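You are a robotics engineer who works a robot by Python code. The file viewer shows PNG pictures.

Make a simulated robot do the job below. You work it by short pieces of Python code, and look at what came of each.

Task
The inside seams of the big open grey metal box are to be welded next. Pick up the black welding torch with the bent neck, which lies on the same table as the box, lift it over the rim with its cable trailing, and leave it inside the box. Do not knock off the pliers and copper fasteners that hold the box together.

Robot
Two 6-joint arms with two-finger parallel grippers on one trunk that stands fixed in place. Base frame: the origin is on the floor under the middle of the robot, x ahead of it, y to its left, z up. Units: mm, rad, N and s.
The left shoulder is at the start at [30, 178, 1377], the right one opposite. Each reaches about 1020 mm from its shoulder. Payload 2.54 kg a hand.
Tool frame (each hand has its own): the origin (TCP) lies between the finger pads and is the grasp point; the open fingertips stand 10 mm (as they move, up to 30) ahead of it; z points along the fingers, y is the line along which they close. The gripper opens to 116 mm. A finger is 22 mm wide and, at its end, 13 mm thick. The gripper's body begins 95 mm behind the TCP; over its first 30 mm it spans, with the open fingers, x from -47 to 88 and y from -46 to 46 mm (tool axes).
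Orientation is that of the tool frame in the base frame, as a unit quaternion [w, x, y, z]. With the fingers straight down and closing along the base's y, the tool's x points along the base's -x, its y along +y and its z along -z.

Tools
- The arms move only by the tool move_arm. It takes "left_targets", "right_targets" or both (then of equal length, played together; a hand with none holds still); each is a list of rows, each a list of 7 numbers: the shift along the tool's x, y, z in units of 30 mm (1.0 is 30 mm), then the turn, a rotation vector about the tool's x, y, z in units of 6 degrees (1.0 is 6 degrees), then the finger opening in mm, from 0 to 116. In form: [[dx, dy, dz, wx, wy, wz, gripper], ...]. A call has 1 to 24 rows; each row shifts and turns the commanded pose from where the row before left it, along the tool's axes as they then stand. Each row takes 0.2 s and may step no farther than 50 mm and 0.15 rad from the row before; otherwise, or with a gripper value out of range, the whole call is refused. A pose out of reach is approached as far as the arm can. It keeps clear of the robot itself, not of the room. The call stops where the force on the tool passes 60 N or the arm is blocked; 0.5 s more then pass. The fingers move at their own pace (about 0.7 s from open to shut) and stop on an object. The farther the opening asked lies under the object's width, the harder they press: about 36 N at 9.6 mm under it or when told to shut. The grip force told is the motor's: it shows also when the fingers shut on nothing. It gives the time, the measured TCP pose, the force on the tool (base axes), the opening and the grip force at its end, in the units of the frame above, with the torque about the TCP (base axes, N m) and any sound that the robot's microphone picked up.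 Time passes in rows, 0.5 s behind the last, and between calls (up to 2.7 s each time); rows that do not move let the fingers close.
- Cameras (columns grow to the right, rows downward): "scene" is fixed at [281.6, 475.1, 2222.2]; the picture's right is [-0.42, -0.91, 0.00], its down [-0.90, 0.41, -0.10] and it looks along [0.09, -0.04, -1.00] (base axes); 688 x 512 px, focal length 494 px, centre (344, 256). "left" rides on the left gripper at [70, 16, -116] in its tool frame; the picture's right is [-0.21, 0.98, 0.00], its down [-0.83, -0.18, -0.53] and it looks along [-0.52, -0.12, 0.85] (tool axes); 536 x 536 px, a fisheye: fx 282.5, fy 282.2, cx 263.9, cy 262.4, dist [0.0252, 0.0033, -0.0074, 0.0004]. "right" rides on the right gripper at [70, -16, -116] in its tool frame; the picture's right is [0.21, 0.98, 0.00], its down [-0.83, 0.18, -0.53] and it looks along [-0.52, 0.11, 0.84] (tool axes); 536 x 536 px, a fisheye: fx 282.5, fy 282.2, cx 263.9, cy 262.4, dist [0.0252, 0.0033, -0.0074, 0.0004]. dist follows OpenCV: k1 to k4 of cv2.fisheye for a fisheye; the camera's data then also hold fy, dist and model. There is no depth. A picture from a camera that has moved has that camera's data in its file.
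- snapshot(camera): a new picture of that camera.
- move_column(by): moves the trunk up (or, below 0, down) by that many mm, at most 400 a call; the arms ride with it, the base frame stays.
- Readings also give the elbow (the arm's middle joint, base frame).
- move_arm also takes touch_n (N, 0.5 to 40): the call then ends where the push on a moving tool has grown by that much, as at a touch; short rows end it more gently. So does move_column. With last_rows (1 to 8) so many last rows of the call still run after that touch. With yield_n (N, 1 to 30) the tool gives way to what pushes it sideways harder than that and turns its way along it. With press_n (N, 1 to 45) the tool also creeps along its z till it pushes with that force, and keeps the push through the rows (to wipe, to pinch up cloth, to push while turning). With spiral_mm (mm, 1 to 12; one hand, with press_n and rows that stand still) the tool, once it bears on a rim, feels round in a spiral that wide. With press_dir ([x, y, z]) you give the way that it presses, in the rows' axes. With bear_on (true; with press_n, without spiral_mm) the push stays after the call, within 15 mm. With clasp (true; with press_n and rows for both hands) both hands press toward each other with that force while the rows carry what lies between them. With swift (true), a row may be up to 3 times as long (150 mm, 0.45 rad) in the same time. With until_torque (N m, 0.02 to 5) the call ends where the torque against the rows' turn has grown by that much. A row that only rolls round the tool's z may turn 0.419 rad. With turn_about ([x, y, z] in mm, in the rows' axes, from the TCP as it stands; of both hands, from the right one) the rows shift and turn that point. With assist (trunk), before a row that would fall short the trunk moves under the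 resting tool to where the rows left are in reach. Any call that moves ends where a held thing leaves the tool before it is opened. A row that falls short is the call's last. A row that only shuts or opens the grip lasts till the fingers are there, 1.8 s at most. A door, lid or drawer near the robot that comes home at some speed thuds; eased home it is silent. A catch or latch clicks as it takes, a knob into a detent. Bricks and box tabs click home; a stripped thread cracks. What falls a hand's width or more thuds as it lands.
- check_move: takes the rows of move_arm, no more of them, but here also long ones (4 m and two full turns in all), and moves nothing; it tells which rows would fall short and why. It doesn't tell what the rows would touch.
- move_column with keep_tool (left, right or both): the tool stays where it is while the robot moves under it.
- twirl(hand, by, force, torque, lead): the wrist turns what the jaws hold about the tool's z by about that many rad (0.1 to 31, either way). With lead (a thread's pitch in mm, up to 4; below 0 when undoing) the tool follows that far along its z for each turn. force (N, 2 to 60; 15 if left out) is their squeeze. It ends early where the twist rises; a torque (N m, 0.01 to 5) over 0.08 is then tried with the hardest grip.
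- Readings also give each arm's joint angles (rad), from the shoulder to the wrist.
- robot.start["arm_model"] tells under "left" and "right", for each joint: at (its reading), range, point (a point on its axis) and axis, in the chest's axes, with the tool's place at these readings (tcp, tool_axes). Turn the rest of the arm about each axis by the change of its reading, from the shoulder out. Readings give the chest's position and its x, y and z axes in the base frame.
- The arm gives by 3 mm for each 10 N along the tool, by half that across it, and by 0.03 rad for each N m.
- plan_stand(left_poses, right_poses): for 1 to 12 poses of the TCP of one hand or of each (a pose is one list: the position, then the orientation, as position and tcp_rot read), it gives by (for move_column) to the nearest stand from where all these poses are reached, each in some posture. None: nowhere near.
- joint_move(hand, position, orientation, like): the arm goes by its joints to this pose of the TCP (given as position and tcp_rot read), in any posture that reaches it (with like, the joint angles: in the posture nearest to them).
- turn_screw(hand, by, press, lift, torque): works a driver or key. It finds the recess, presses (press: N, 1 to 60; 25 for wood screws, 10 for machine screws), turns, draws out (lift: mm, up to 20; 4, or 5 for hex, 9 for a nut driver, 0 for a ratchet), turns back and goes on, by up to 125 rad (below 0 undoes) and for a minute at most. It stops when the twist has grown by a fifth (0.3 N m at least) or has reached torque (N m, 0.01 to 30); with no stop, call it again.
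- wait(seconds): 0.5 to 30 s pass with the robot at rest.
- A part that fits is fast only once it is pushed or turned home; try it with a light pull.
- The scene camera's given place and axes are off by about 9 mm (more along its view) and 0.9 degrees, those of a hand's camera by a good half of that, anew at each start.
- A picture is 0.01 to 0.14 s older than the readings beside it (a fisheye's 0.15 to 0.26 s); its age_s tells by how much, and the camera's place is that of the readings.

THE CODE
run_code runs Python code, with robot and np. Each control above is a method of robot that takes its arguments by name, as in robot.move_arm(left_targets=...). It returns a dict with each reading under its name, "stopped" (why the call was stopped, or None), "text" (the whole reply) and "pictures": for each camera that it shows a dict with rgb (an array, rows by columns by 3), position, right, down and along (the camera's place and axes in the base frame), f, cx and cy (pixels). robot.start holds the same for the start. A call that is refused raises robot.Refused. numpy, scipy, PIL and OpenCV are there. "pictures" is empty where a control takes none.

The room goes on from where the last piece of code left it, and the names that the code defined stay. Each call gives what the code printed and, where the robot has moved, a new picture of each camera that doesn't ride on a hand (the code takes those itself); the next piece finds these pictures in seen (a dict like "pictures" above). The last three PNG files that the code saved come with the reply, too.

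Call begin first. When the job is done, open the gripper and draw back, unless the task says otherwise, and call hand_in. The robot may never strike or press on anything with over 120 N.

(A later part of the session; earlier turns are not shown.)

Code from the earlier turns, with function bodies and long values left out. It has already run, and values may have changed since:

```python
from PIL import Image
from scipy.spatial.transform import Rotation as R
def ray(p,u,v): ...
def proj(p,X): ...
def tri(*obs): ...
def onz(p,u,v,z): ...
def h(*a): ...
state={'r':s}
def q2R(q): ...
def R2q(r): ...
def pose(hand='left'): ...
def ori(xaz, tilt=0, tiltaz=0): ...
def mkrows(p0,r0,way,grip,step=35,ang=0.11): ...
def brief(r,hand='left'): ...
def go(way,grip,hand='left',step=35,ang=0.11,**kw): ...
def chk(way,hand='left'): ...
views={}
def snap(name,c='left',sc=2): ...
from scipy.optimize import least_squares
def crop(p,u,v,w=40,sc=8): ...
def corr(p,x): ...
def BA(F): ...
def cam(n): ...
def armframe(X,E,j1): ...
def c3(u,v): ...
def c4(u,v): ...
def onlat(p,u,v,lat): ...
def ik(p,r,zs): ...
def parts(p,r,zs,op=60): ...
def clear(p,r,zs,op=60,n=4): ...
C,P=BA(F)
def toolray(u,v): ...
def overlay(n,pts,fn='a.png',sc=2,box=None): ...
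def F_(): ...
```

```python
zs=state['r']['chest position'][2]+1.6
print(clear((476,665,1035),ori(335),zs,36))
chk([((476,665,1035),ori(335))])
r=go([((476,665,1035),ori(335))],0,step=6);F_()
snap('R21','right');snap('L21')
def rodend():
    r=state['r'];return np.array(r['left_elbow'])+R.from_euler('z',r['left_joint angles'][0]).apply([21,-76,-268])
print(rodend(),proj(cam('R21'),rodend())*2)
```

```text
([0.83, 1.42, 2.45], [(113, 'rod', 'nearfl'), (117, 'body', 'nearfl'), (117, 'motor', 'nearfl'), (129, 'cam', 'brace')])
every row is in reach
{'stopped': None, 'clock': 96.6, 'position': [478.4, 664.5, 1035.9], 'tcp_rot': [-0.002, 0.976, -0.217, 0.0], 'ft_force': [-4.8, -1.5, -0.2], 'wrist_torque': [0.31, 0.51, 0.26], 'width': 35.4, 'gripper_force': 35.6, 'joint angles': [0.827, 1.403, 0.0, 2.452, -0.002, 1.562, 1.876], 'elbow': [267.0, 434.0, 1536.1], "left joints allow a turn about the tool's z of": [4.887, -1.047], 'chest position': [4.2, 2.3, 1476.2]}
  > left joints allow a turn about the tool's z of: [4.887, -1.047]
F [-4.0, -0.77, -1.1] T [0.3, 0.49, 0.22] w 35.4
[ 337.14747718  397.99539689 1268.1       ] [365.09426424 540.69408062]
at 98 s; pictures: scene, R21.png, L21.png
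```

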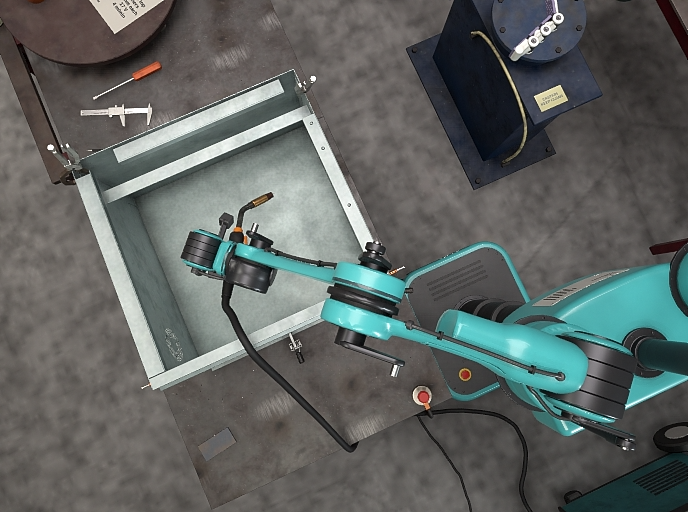

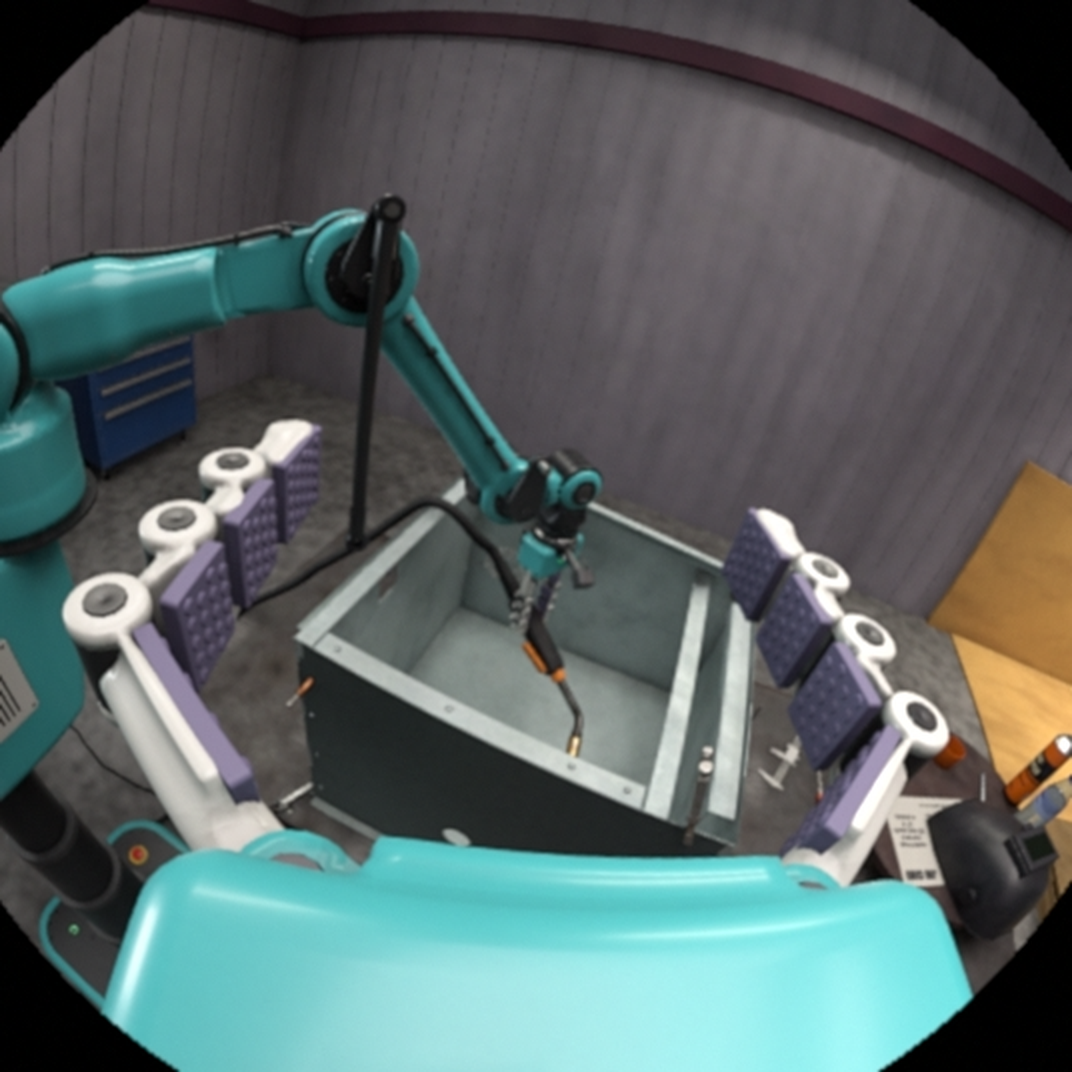

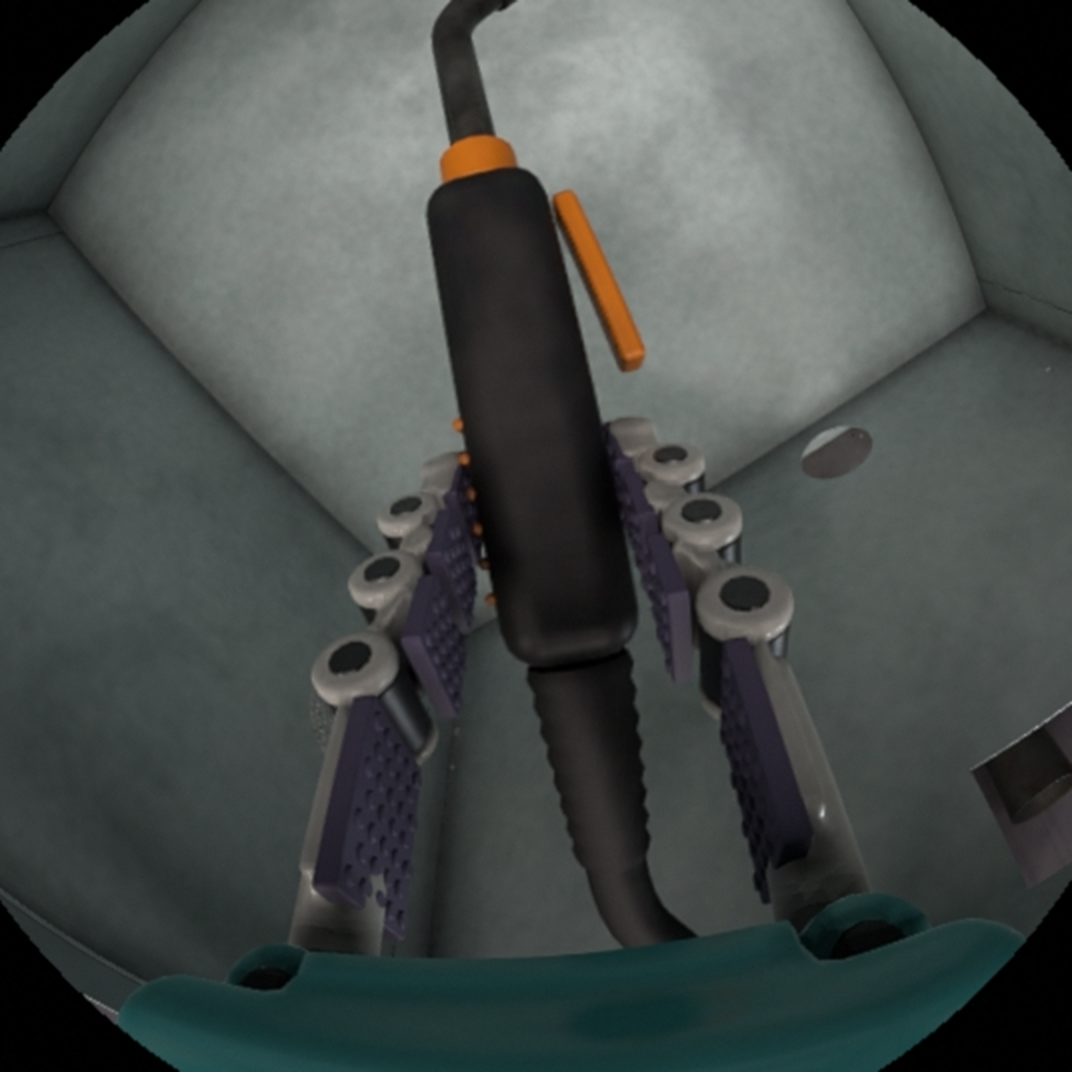

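```python
ob=[('R4',h(175,318),.749,(168.4,305.8,1674.8)),('R6',h(206,288),1.401,(65.7,377.4,1466.2)),('R14',h(222,297),1.429,(60.7,398.3,1751.4)),('R16',h(261,356),.934,(181.8,379.7,1727.8)),
('R18',h(284,389),.873,(207.3,387.5,1702.9)),('R20',h(340,486),.827,(256.1,421.2,1606.3)),('R21',h(357,538),.827,(267,434,1536.1)),
('S0',(402,358),1.431,(61.5,389.7,1455.1)),('S0',(424,379),1.429,(60.7,398.3,1751.4)),('S0',(435,363),1.339,(77.8,379.4,1765.1)),('S0',(348,349),1.326,(109.6,496.2,1305.1)),('S0',(363,348),1.325,(102.7,469.2,1363.3)),('S0',(409,353),1.401,(65.7,377.4,1466.2))]
def f(x): return np.ravel([proj(cam(n),np.array(E)+R.from_euler('z',j).apply(x))-uv for n,uv,j,E in ob])
o=least_squares(f,[21,-76,-268]);print(o.x.round(1),o.fun.round(1).reshape(-1,2).tolist())
RODOFF=o.x
def rodend():
    r=state['r'];return np.array(r['left_elbow'])+R.from_euler('z',r['left_joint angles'][0]).apply(RODOFF)
print(rodend())
for k in ['inNR','screw1','outNR']: print(k,P[k],proj(cam('R21'),P[k])*2+.5)
views['S21']=seen['scene']
print(tri((cam('S21'),376,246),(cam('R21'),*h(391,209))))
Image.fromarray(seen['scene']['rgb']).crop((290,200,450,360)).resize((960,960),Image.BICUBIC).save('a.png')
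```

```text
[  13.8  -66.1 -272.5] [[-1.7, 2.0], [2.0, -0.4], [-1.1, -0.1], [0.3, -0.2], [-0.5, -0.9], [1.6, -0.9], [-0.2, 0.8], [0.9, -1.5], [-0.1, 1.7], [1.3, 0.8], [-0.1, -0.8], [-2.3, 0.4], [0.1, -0.7]]
[ 324.96986359  399.37965123 1263.64627204]
inNR [ 303.70543676  376.13055812 1136.1720822 ] [327.91828381 628.22499159]
screw1 [ 327.24495998  360.36500842 1135.62503593] [336.46172266 645.4166787 ]
outNR [ 279.00496748  346.20614454 1137.83967965] [295.84356986 633.13139808]
(array([ 327.4,  398.1, 1591.3]), [0.8, 0.8])
at 98 s; pictures: a.png
```

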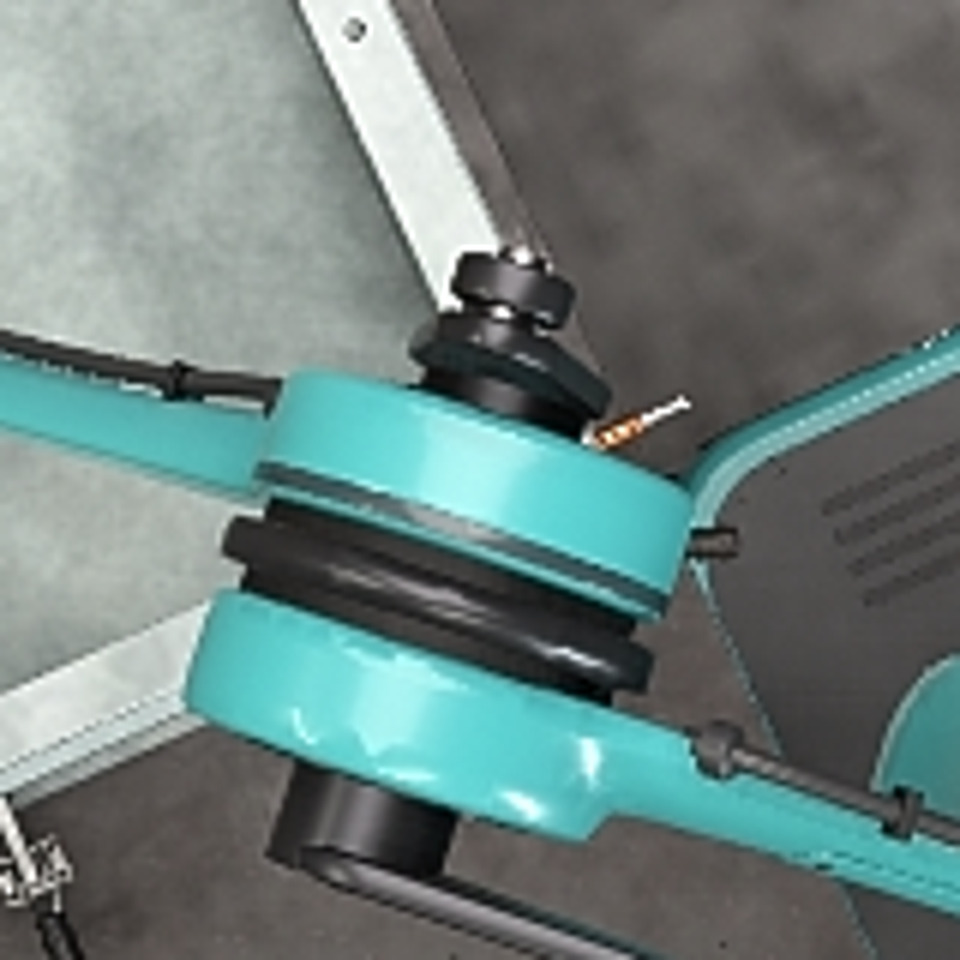

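```python
r=state['r'];E=np.array(r['left_elbow']);j1,j2,_,j4=r['left_joint angles'][:4];A=R.from_euler('z',j1)
nrm=A.apply([-np.cos(j4),0,np.sin(j4)]);ax=A.apply([np.sin(j4),0,np.cos(j4)]);lat=A.apply([0,1,0])
def onpl(c,u,v,n,off=0):
    o,d=ray(c,u,v);X=o+d*((E@n+off-o@n)/(d@n));return np.round([(X-E)@ax,(X-E)@lat,(X-E)@nrm])
Image.fromarray(seen['scene']['rgb']).crop((170,190,350,330)).resize((1260,980),Image.BICUBIC).save('a.png')
Image.fromarray(views['R21']['rgb']).crop((140,90,320,290)).resize((1080,1200),Image.BICUBIC).point(lambda v:min(255,int(v*1.6))).save('b.png')
c6=lambda u,v:(290+(u+.5)/6-.5,200+(v+.5)/6-.5)
for uv in [(10,432),(130,465),(240,493),(10,355),(130,383),(10,332)]: print(uv,onpl(cam('S21'),*c6(*uv),nrm))
for uv in [(385,360),(420,415),(460,470),(425,315),(470,395),(510,450)]: print(uv,onpl(cam('R21'),*h(*uv),lat,-20))
```

```text
(10, 432) [205. -10.  -0.]
(130, 465) [144. -11.  -0.]
(240, 493) [ 95. -12.   0.]
(10, 355) [218. -32.   0.]
(130, 383) [157. -32.  -0.]
(10, 332) [222. -38.   0.]
(385, 360) [ 97. -20. -28.]
(420, 415) [172. -20. -33.]
(460, 470) [262. -20. -34.]
(425, 315) [ 82. -20.  27.]
(470, 395) [188. -20.  22.]
(510, 450) [281. -20.  27.]
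at 98 s; pictures: a.png, b.png
```

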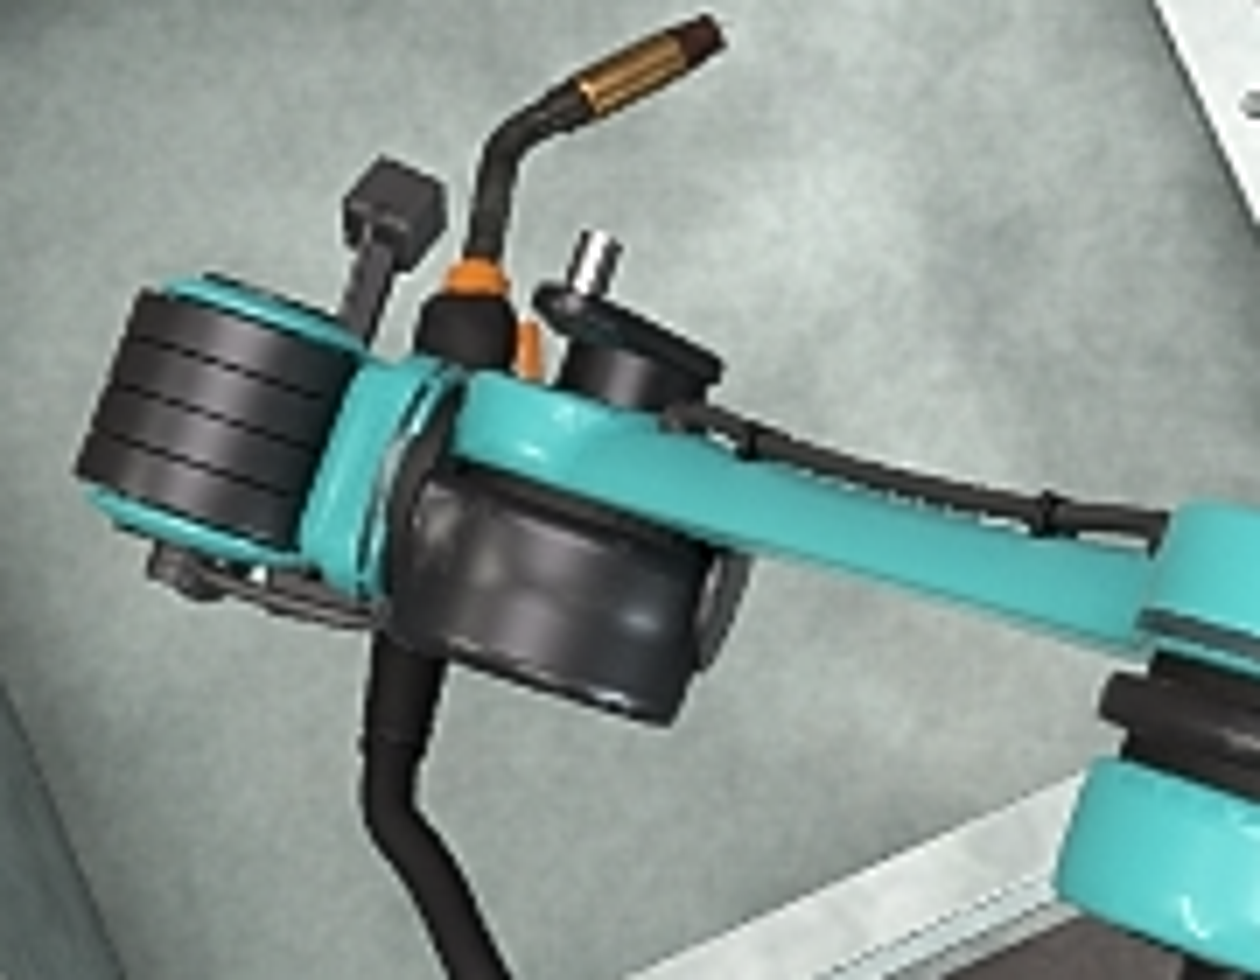

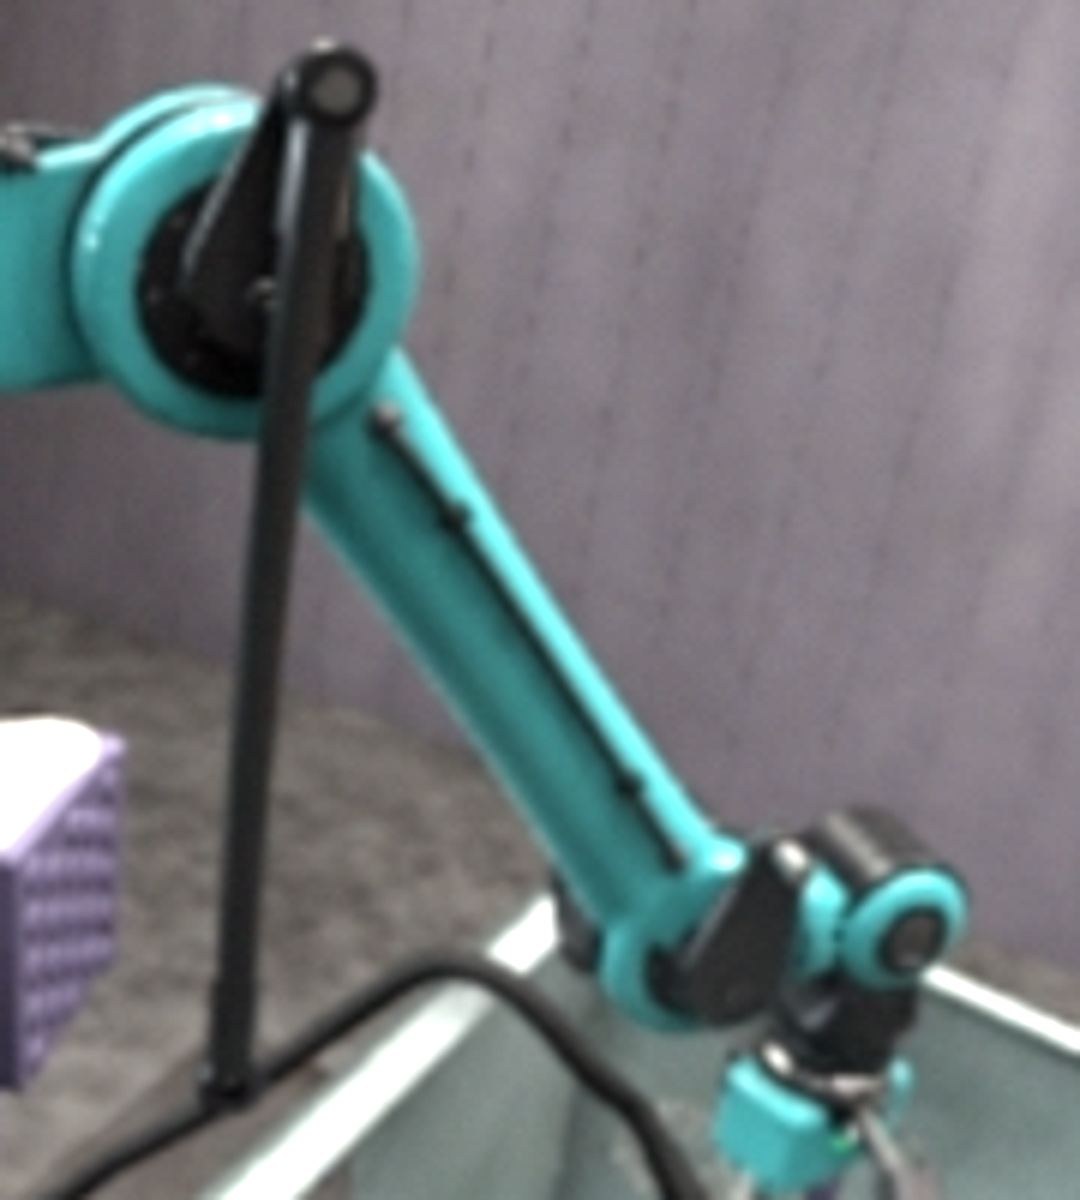

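```python
r=robot.move_column(by=-80,touch_n=8);state['r']=r;brief(r);F_();print(rodend())
snap('R22','right');snap('L22')
```

```text
{'stopped': 'the force on the tool changed by as much as was asked; the commanded pose is now the measured one', 'clock': 99.8, 'position': [477.4, 665.9, 1026.6], 'tcp_rot': [-0.005, 0.977, -0.211, -0.005], 'ft_force': [-2.0, -0.8, -2.7], 'wrist_torque': [0.21, 0.42, 0.09], 'width': 35.4, 'gripper_force': 36.2, 'joint angles': [0.826, 1.398, 0.0, 2.454, -0.012, 1.564, 1.887], 'elbow': [267.4, 434.9, 1528.4], 'chest position': [6.6, 3.1, 1466.3]}
  > stopped: the force on the tool changed by as much as was asked; the commanded pose is now the measured one
F [-1.36, 0.3, -3.5] T [0.13, 0.38, 0.0] w 35.4
[ 325.36986359  400.27965123 1255.94627204]
at 101 s; pictures: scene, R22.png, L22.png
```

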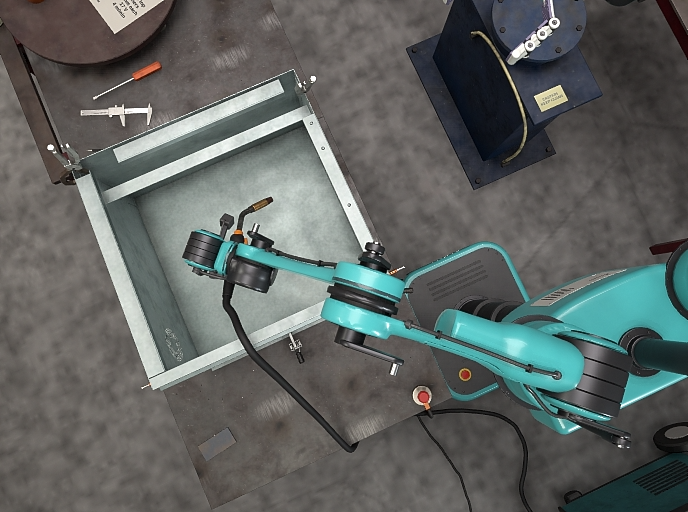

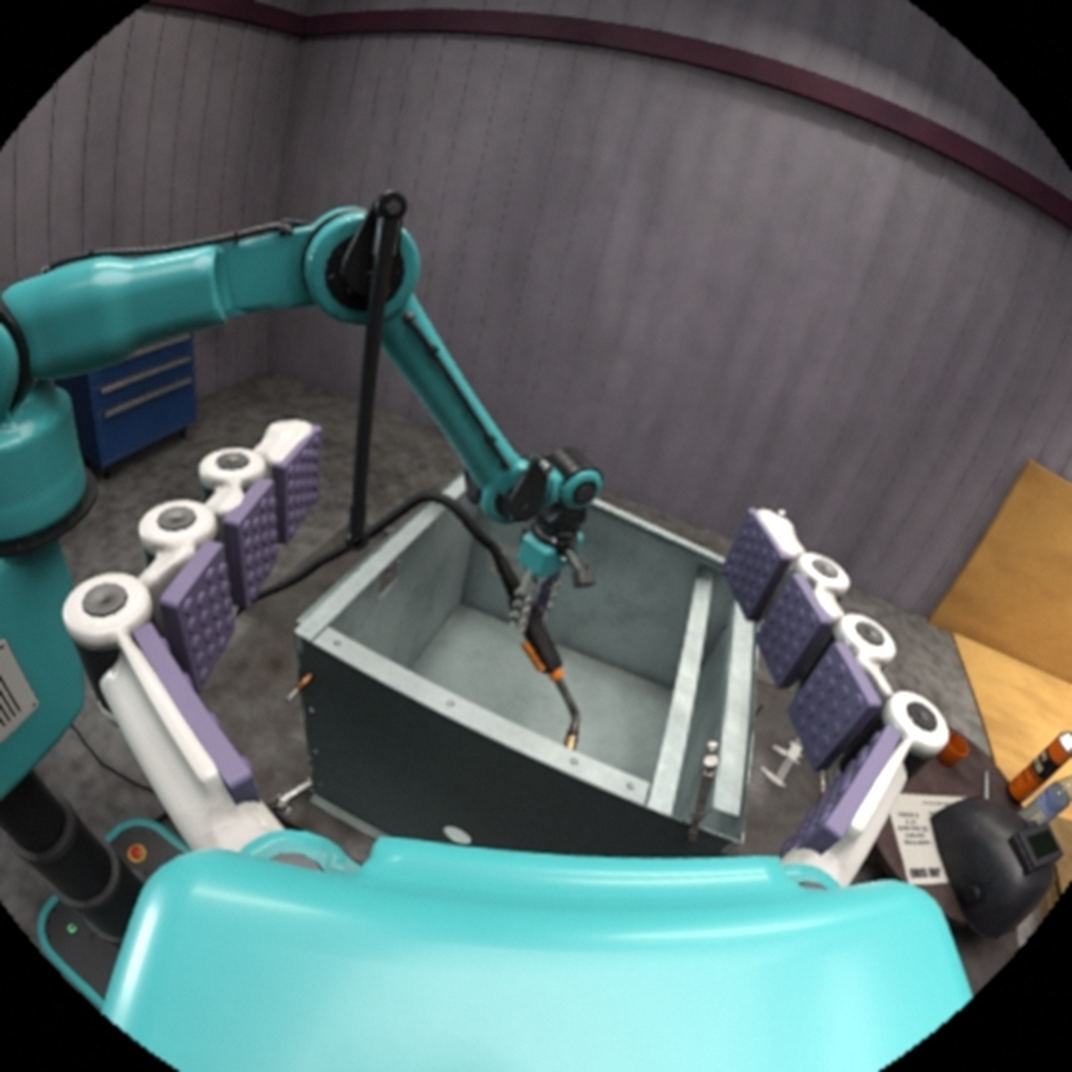

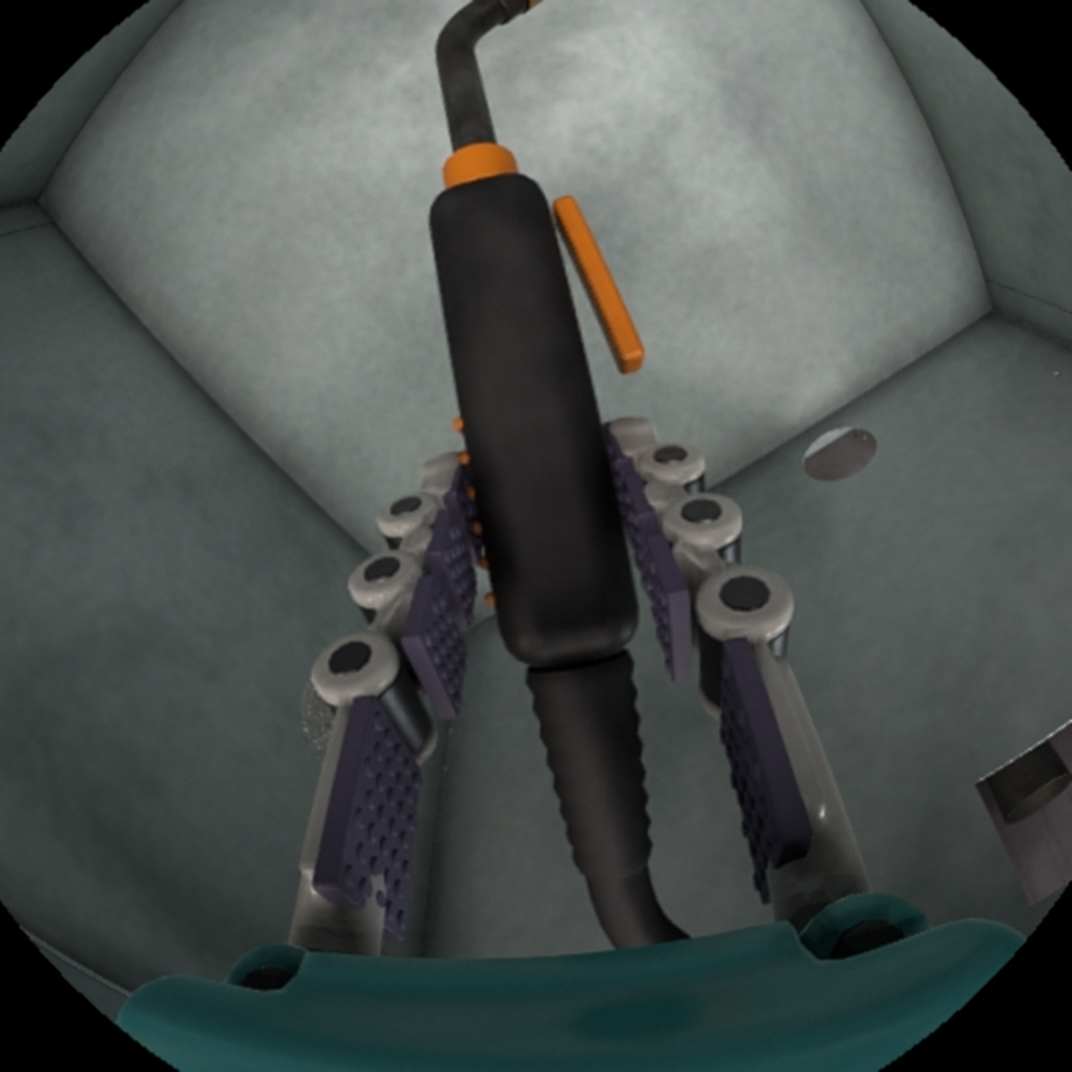

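```python
r=robot.move_column(by=-65,touch_n=16);state['r']=r;brief(r);F_();print(rodend())
snap('R23','right');snap('L23')
```

```text
{'stopped': None, 'clock': 105.5, 'position': [474.8, 666.8, 964.4], 'tcp_rot': [-0.009, 0.978, -0.208, -0.01], 'ft_force': [-7.0, -1.1, 5.0], 'wrist_torque': [0.44, 0.61, 0.26], 'width': 35.4, 'gripper_force': 36.3, 'joint angles': [0.824, 1.396, 0.0, 2.454, -0.024, 1.564, 1.899], 'elbow': [268.4, 435.3, 1466.3], 'chest position': [2.7, 1.2, 1404.3]}
F [-7.45, -0.75, 5.09] T [0.43, 0.58, 0.26] w 35.4
[ 326.26574184  400.50589769 1193.84627204]
at 107 s; pictures: scene, R23.png, L23.png
```

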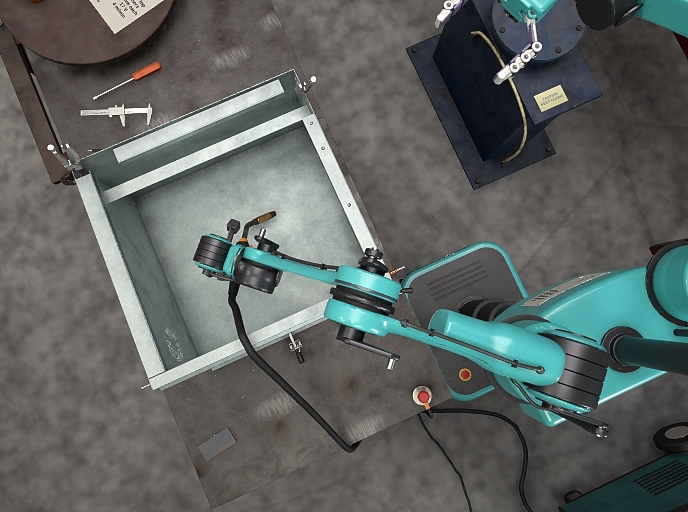

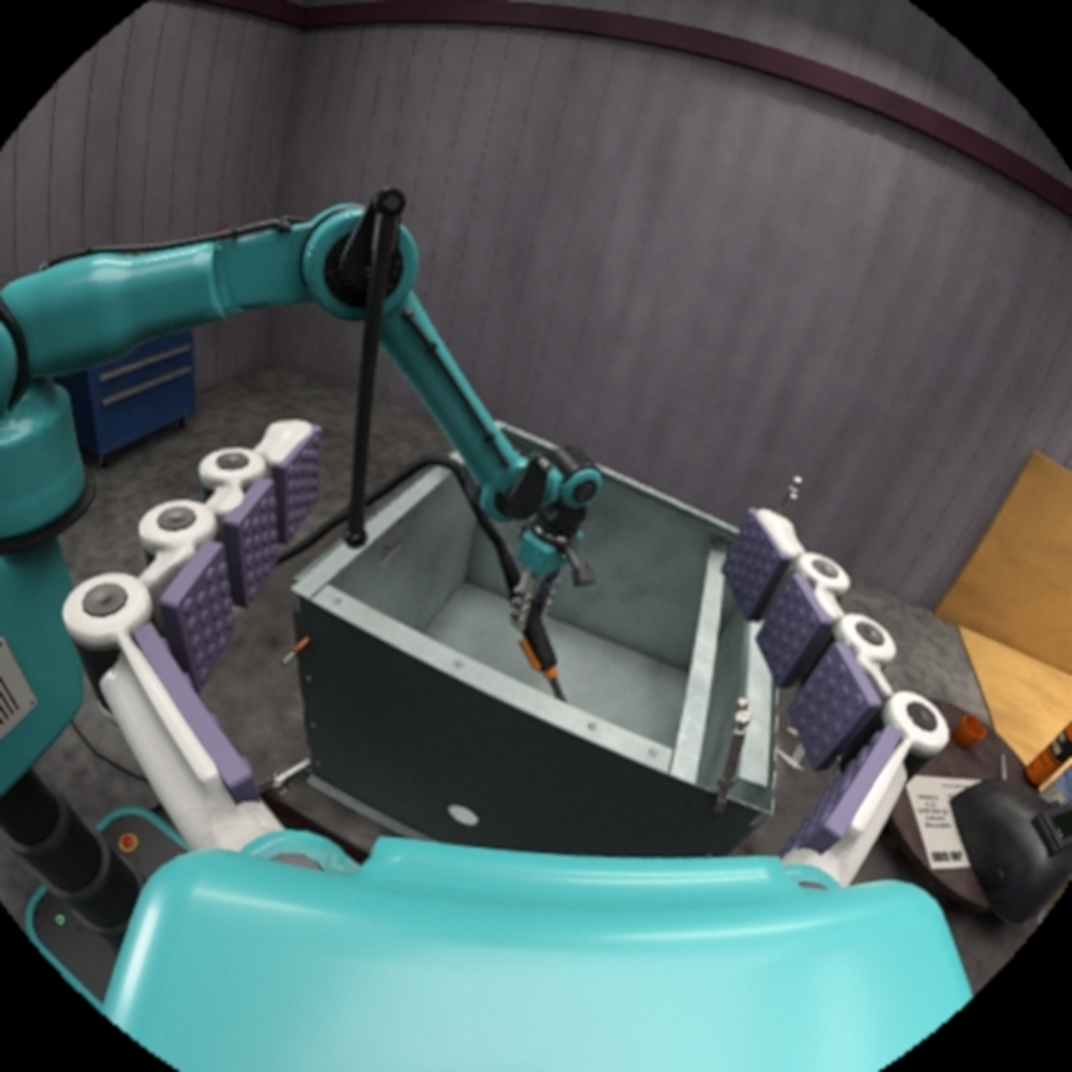

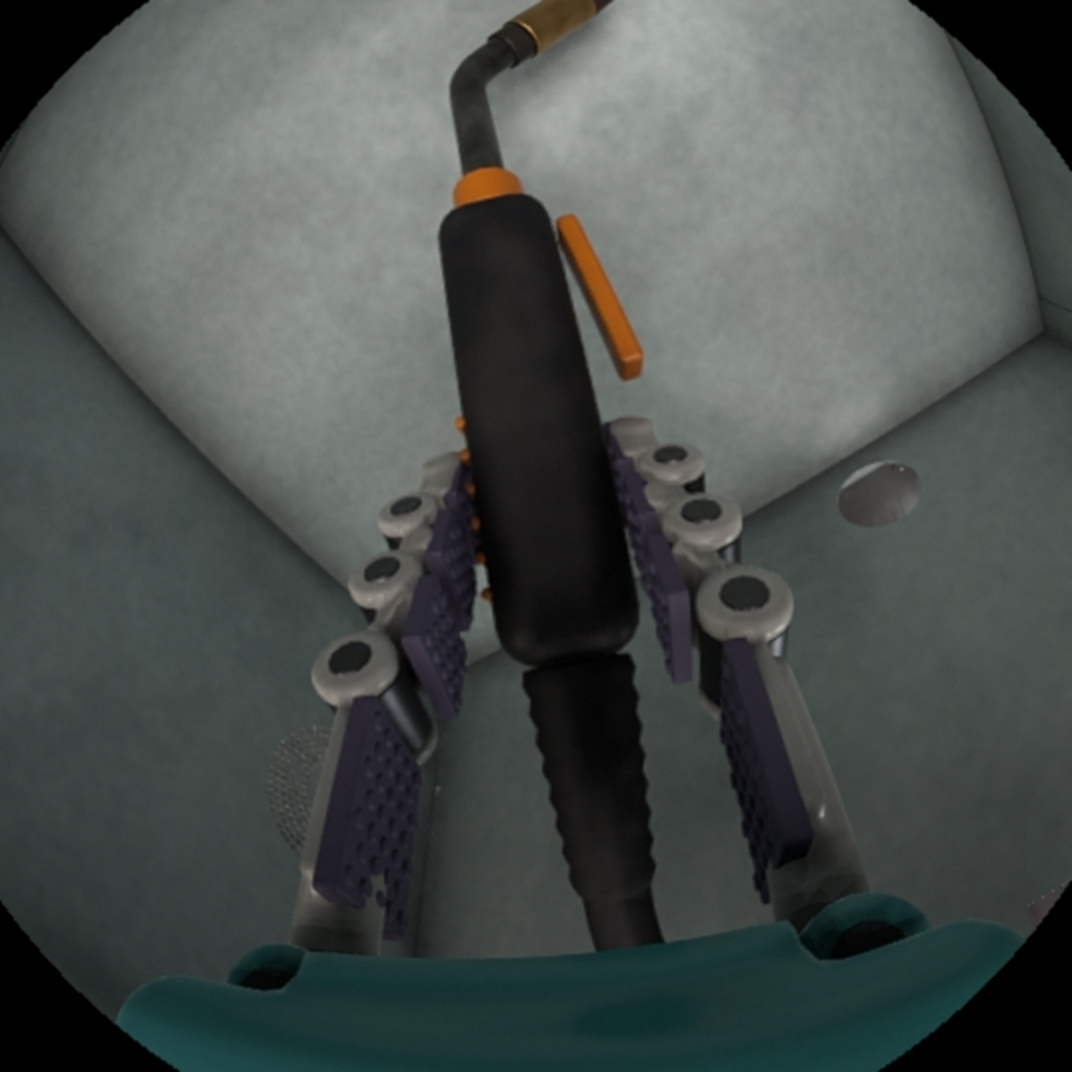

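```python
views['S23']=seen['scene']
pp,rr_=pose()
X,e=tri((cam('L23'),*h(488,186)),(cam('R23'),*h(550,674)));print('collar',X,e,rr_.inv().apply(X-pp))
X,e=tri((cam('L23'),*h(533,37)),(cam('S23'),258,219));print('brass start',X,e,rr_.inv().apply(X-pp))
# torch model: distance along axis from grip, sideways
c=cam('L23')
for pitch in [40,45,50,55,60]:
    a=np.radians(pitch);T=lambda s_,y:pp+rr_.apply([s_*np.cos(a),y,13+s_*np.sin(a)])
    print(pitch,'collar',(proj(c,T(95,0))*2).round(),'tip',T(241,76).round(),proj(cam('S23'),T(241,76)).round())
Image.fromarray(seen['scene']['rgb']).crop((170,190,350,330)).resize((1260,980),Image.BICUBIC).save('a.png')
```

```text
collar [543.1 637.8 867.7] [0.4, 0.4] [7.62366089e+01 6.26746499e-02 9.47567176e+01]
brass start [592.4 585.4 813.5] [3.6, 3.6] [143.83469766  28.58060742 147.01679709]
40 collar [486. 195.] tip [610. 526. 791.] [276. 208.]
45 collar [492. 212.] tip [597. 532. 776.] [277. 214.]
50 collar [497. 229.] tip [582. 539. 762.] [277. 220.]
55 collar [502. 247.] tip [567. 546. 750.] [277. 226.]
60 collar [507. 265.] tip [551. 553. 739.] [278. 233.]
at 107 s; pictures: a.png
```

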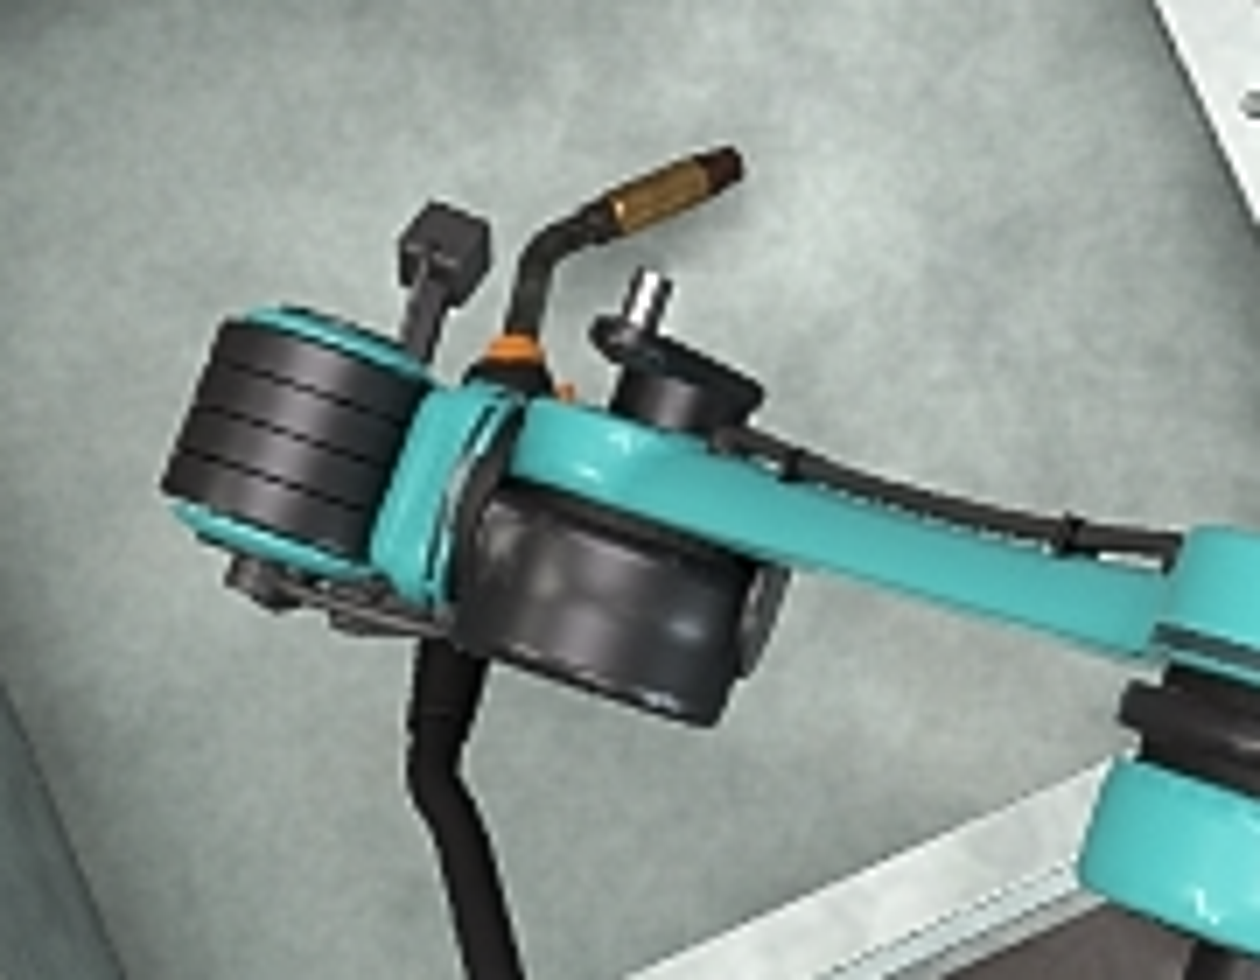

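```python
pp,rr_=pose();Wxy=np.array([478.5,665.])
def wp(t,wz,xaz=335,W=None):
    o=ori(xaz,t,xaz);W=Wxy if W is None else W
    return (np.r_[W,wz]+o.apply([0,0,245]),o)
wz=pp[2]+245
way=[wp(t,wz) for t in (4,8,12)]
chk(way)
r=go(way,0,step=5,ang=0.02);F_();print(rodend())
snap('R24','right');snap('L24')
```

```text
every row is in reach
{'stopped': None, 'clock': 109.7, 'position': [522.5, 643.6, 969.8], 'tcp_rot': [0.023, 0.971, -0.216, 0.102], 'ft_force': [-8.3, 0.2, 1.4], 'wrist_torque': [0.36, 0.53, 0.19], 'width': 35.4, 'gripper_force': 35.7, 'joint angles': [0.829, 1.403, 0.0, 2.447, 0.201, 1.508, 1.868], 'elbow': [265.0, 434.8, 1462.4], "left joints allow a turn about the tool's z of": [4.712, -1.047], 'chest position': [4.4, 2.9, 1402.1]}
  > left joints allow a turn about the tool's z of: [4.712, -1.047]
F [-8.17, 0.56, 2.9] T [0.38, 0.59, 0.22] w 35.4
[ 322.8389883   399.39566012 1194.14627204]
at 111 s; pictures: scene, R24.png, L24.png
```

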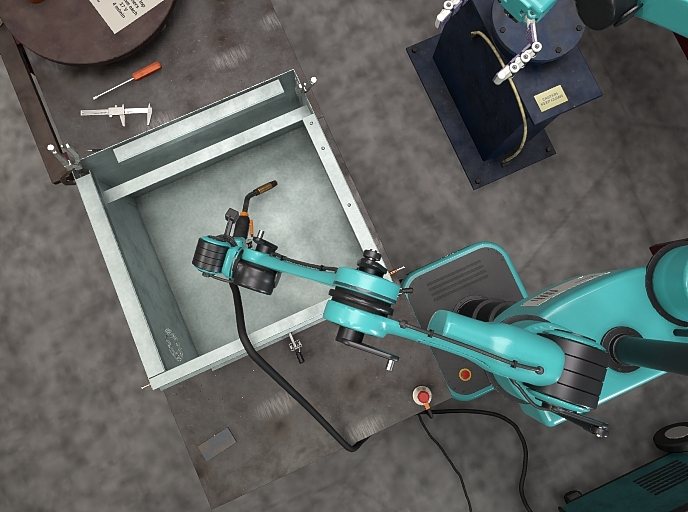

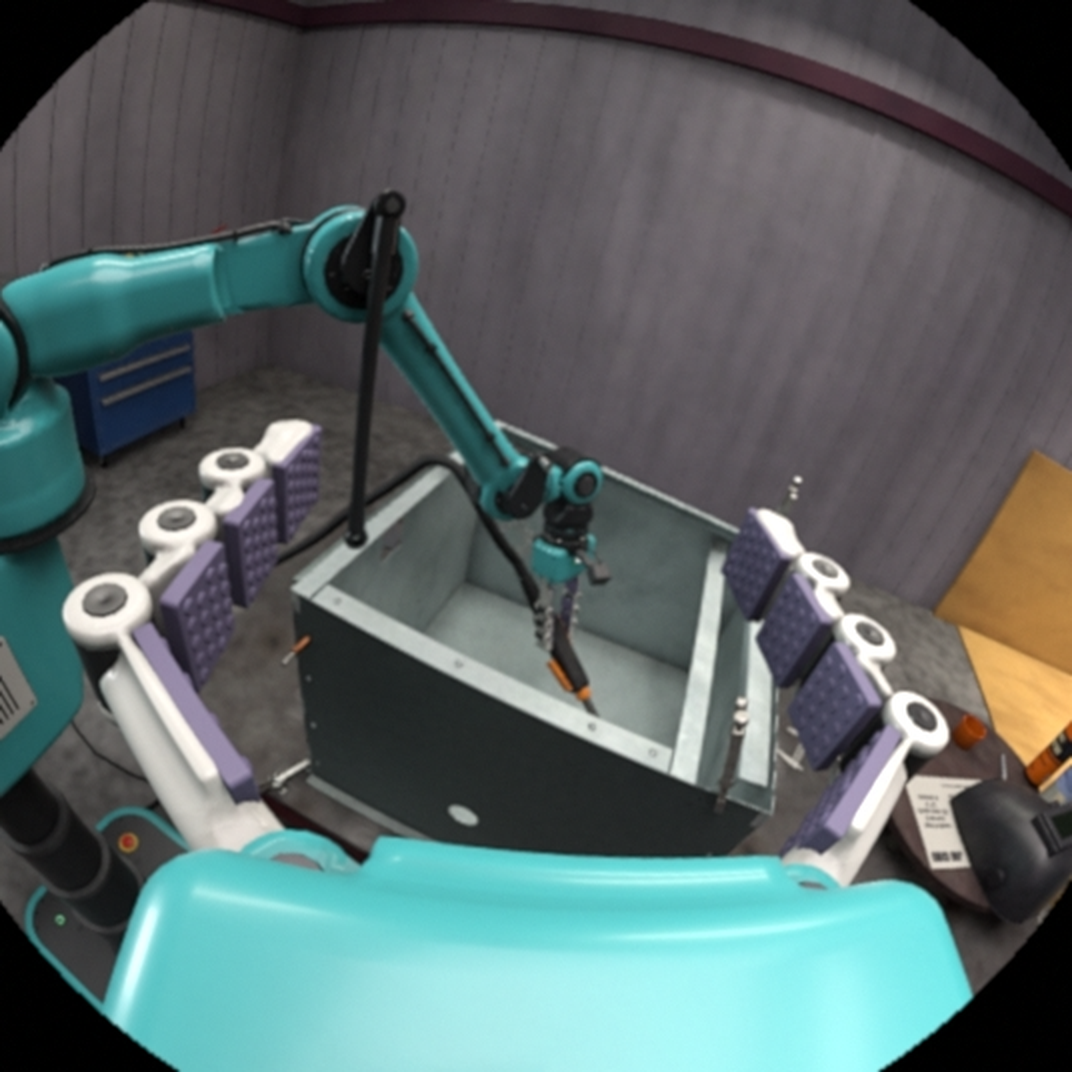

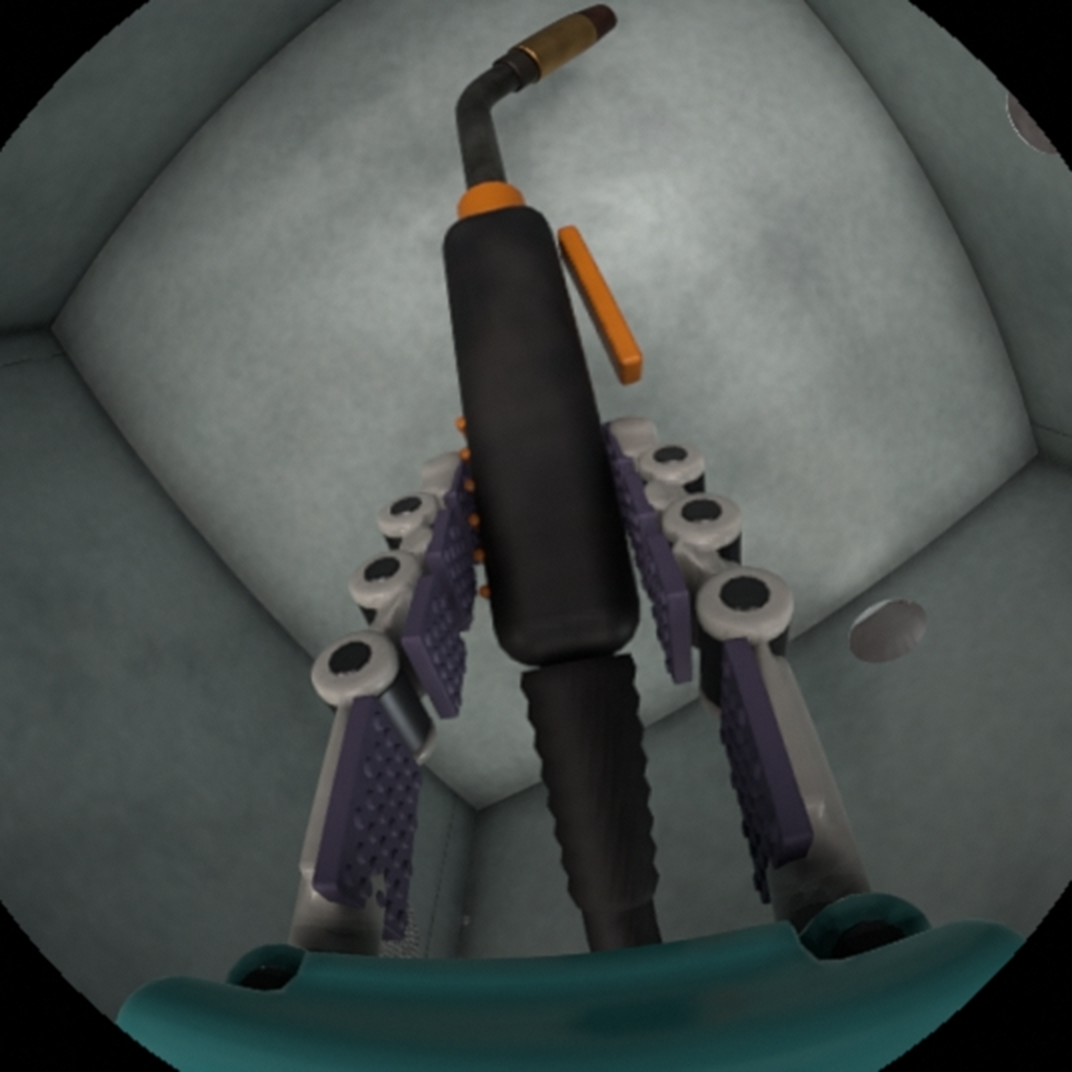

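```python
r=robot.move_column(by=-45,touch_n=16);state['r']=r;brief(r);F_();print(rodend())
snap('R25','right');snap('L25')
def zoomR(n,fn='a.png'):
    Image.fromarray(views[n]['rgb']).crop((120,150,320,330)).resize((1200,1080),Image.BICUBIC).point(lambda v:min(255,int(v*1.5))).save(fn)
zoomR('R25')
```

```text
{'stopped': None, 'clock': 114.1, 'position': [522.1, 642.5, 928.2], 'tcp_rot': [0.029, 0.969, -0.215, 0.115], 'ft_force': [-10.3, 3.7, 13.6], 'wrist_torque': [-0.22, -0.01, 0.34], 'width': 35.8, 'gripper_force': 36.0, 'joint angles': [0.84, 1.4, 0.0, 2.445, 0.229, 1.51, 1.859], 'elbow': [264.3, 437.8, 1421.4], 'chest position': [1.8, 2.3, 1358.2]}
F [-10.93, 3.2, 13.4] T [-0.2, -0.04, 0.31] w 35.8
[ 322.71501706  403.93616361 1148.94627204]
at 115 s; pictures: scene, R25.png, L25.png, a.png
```

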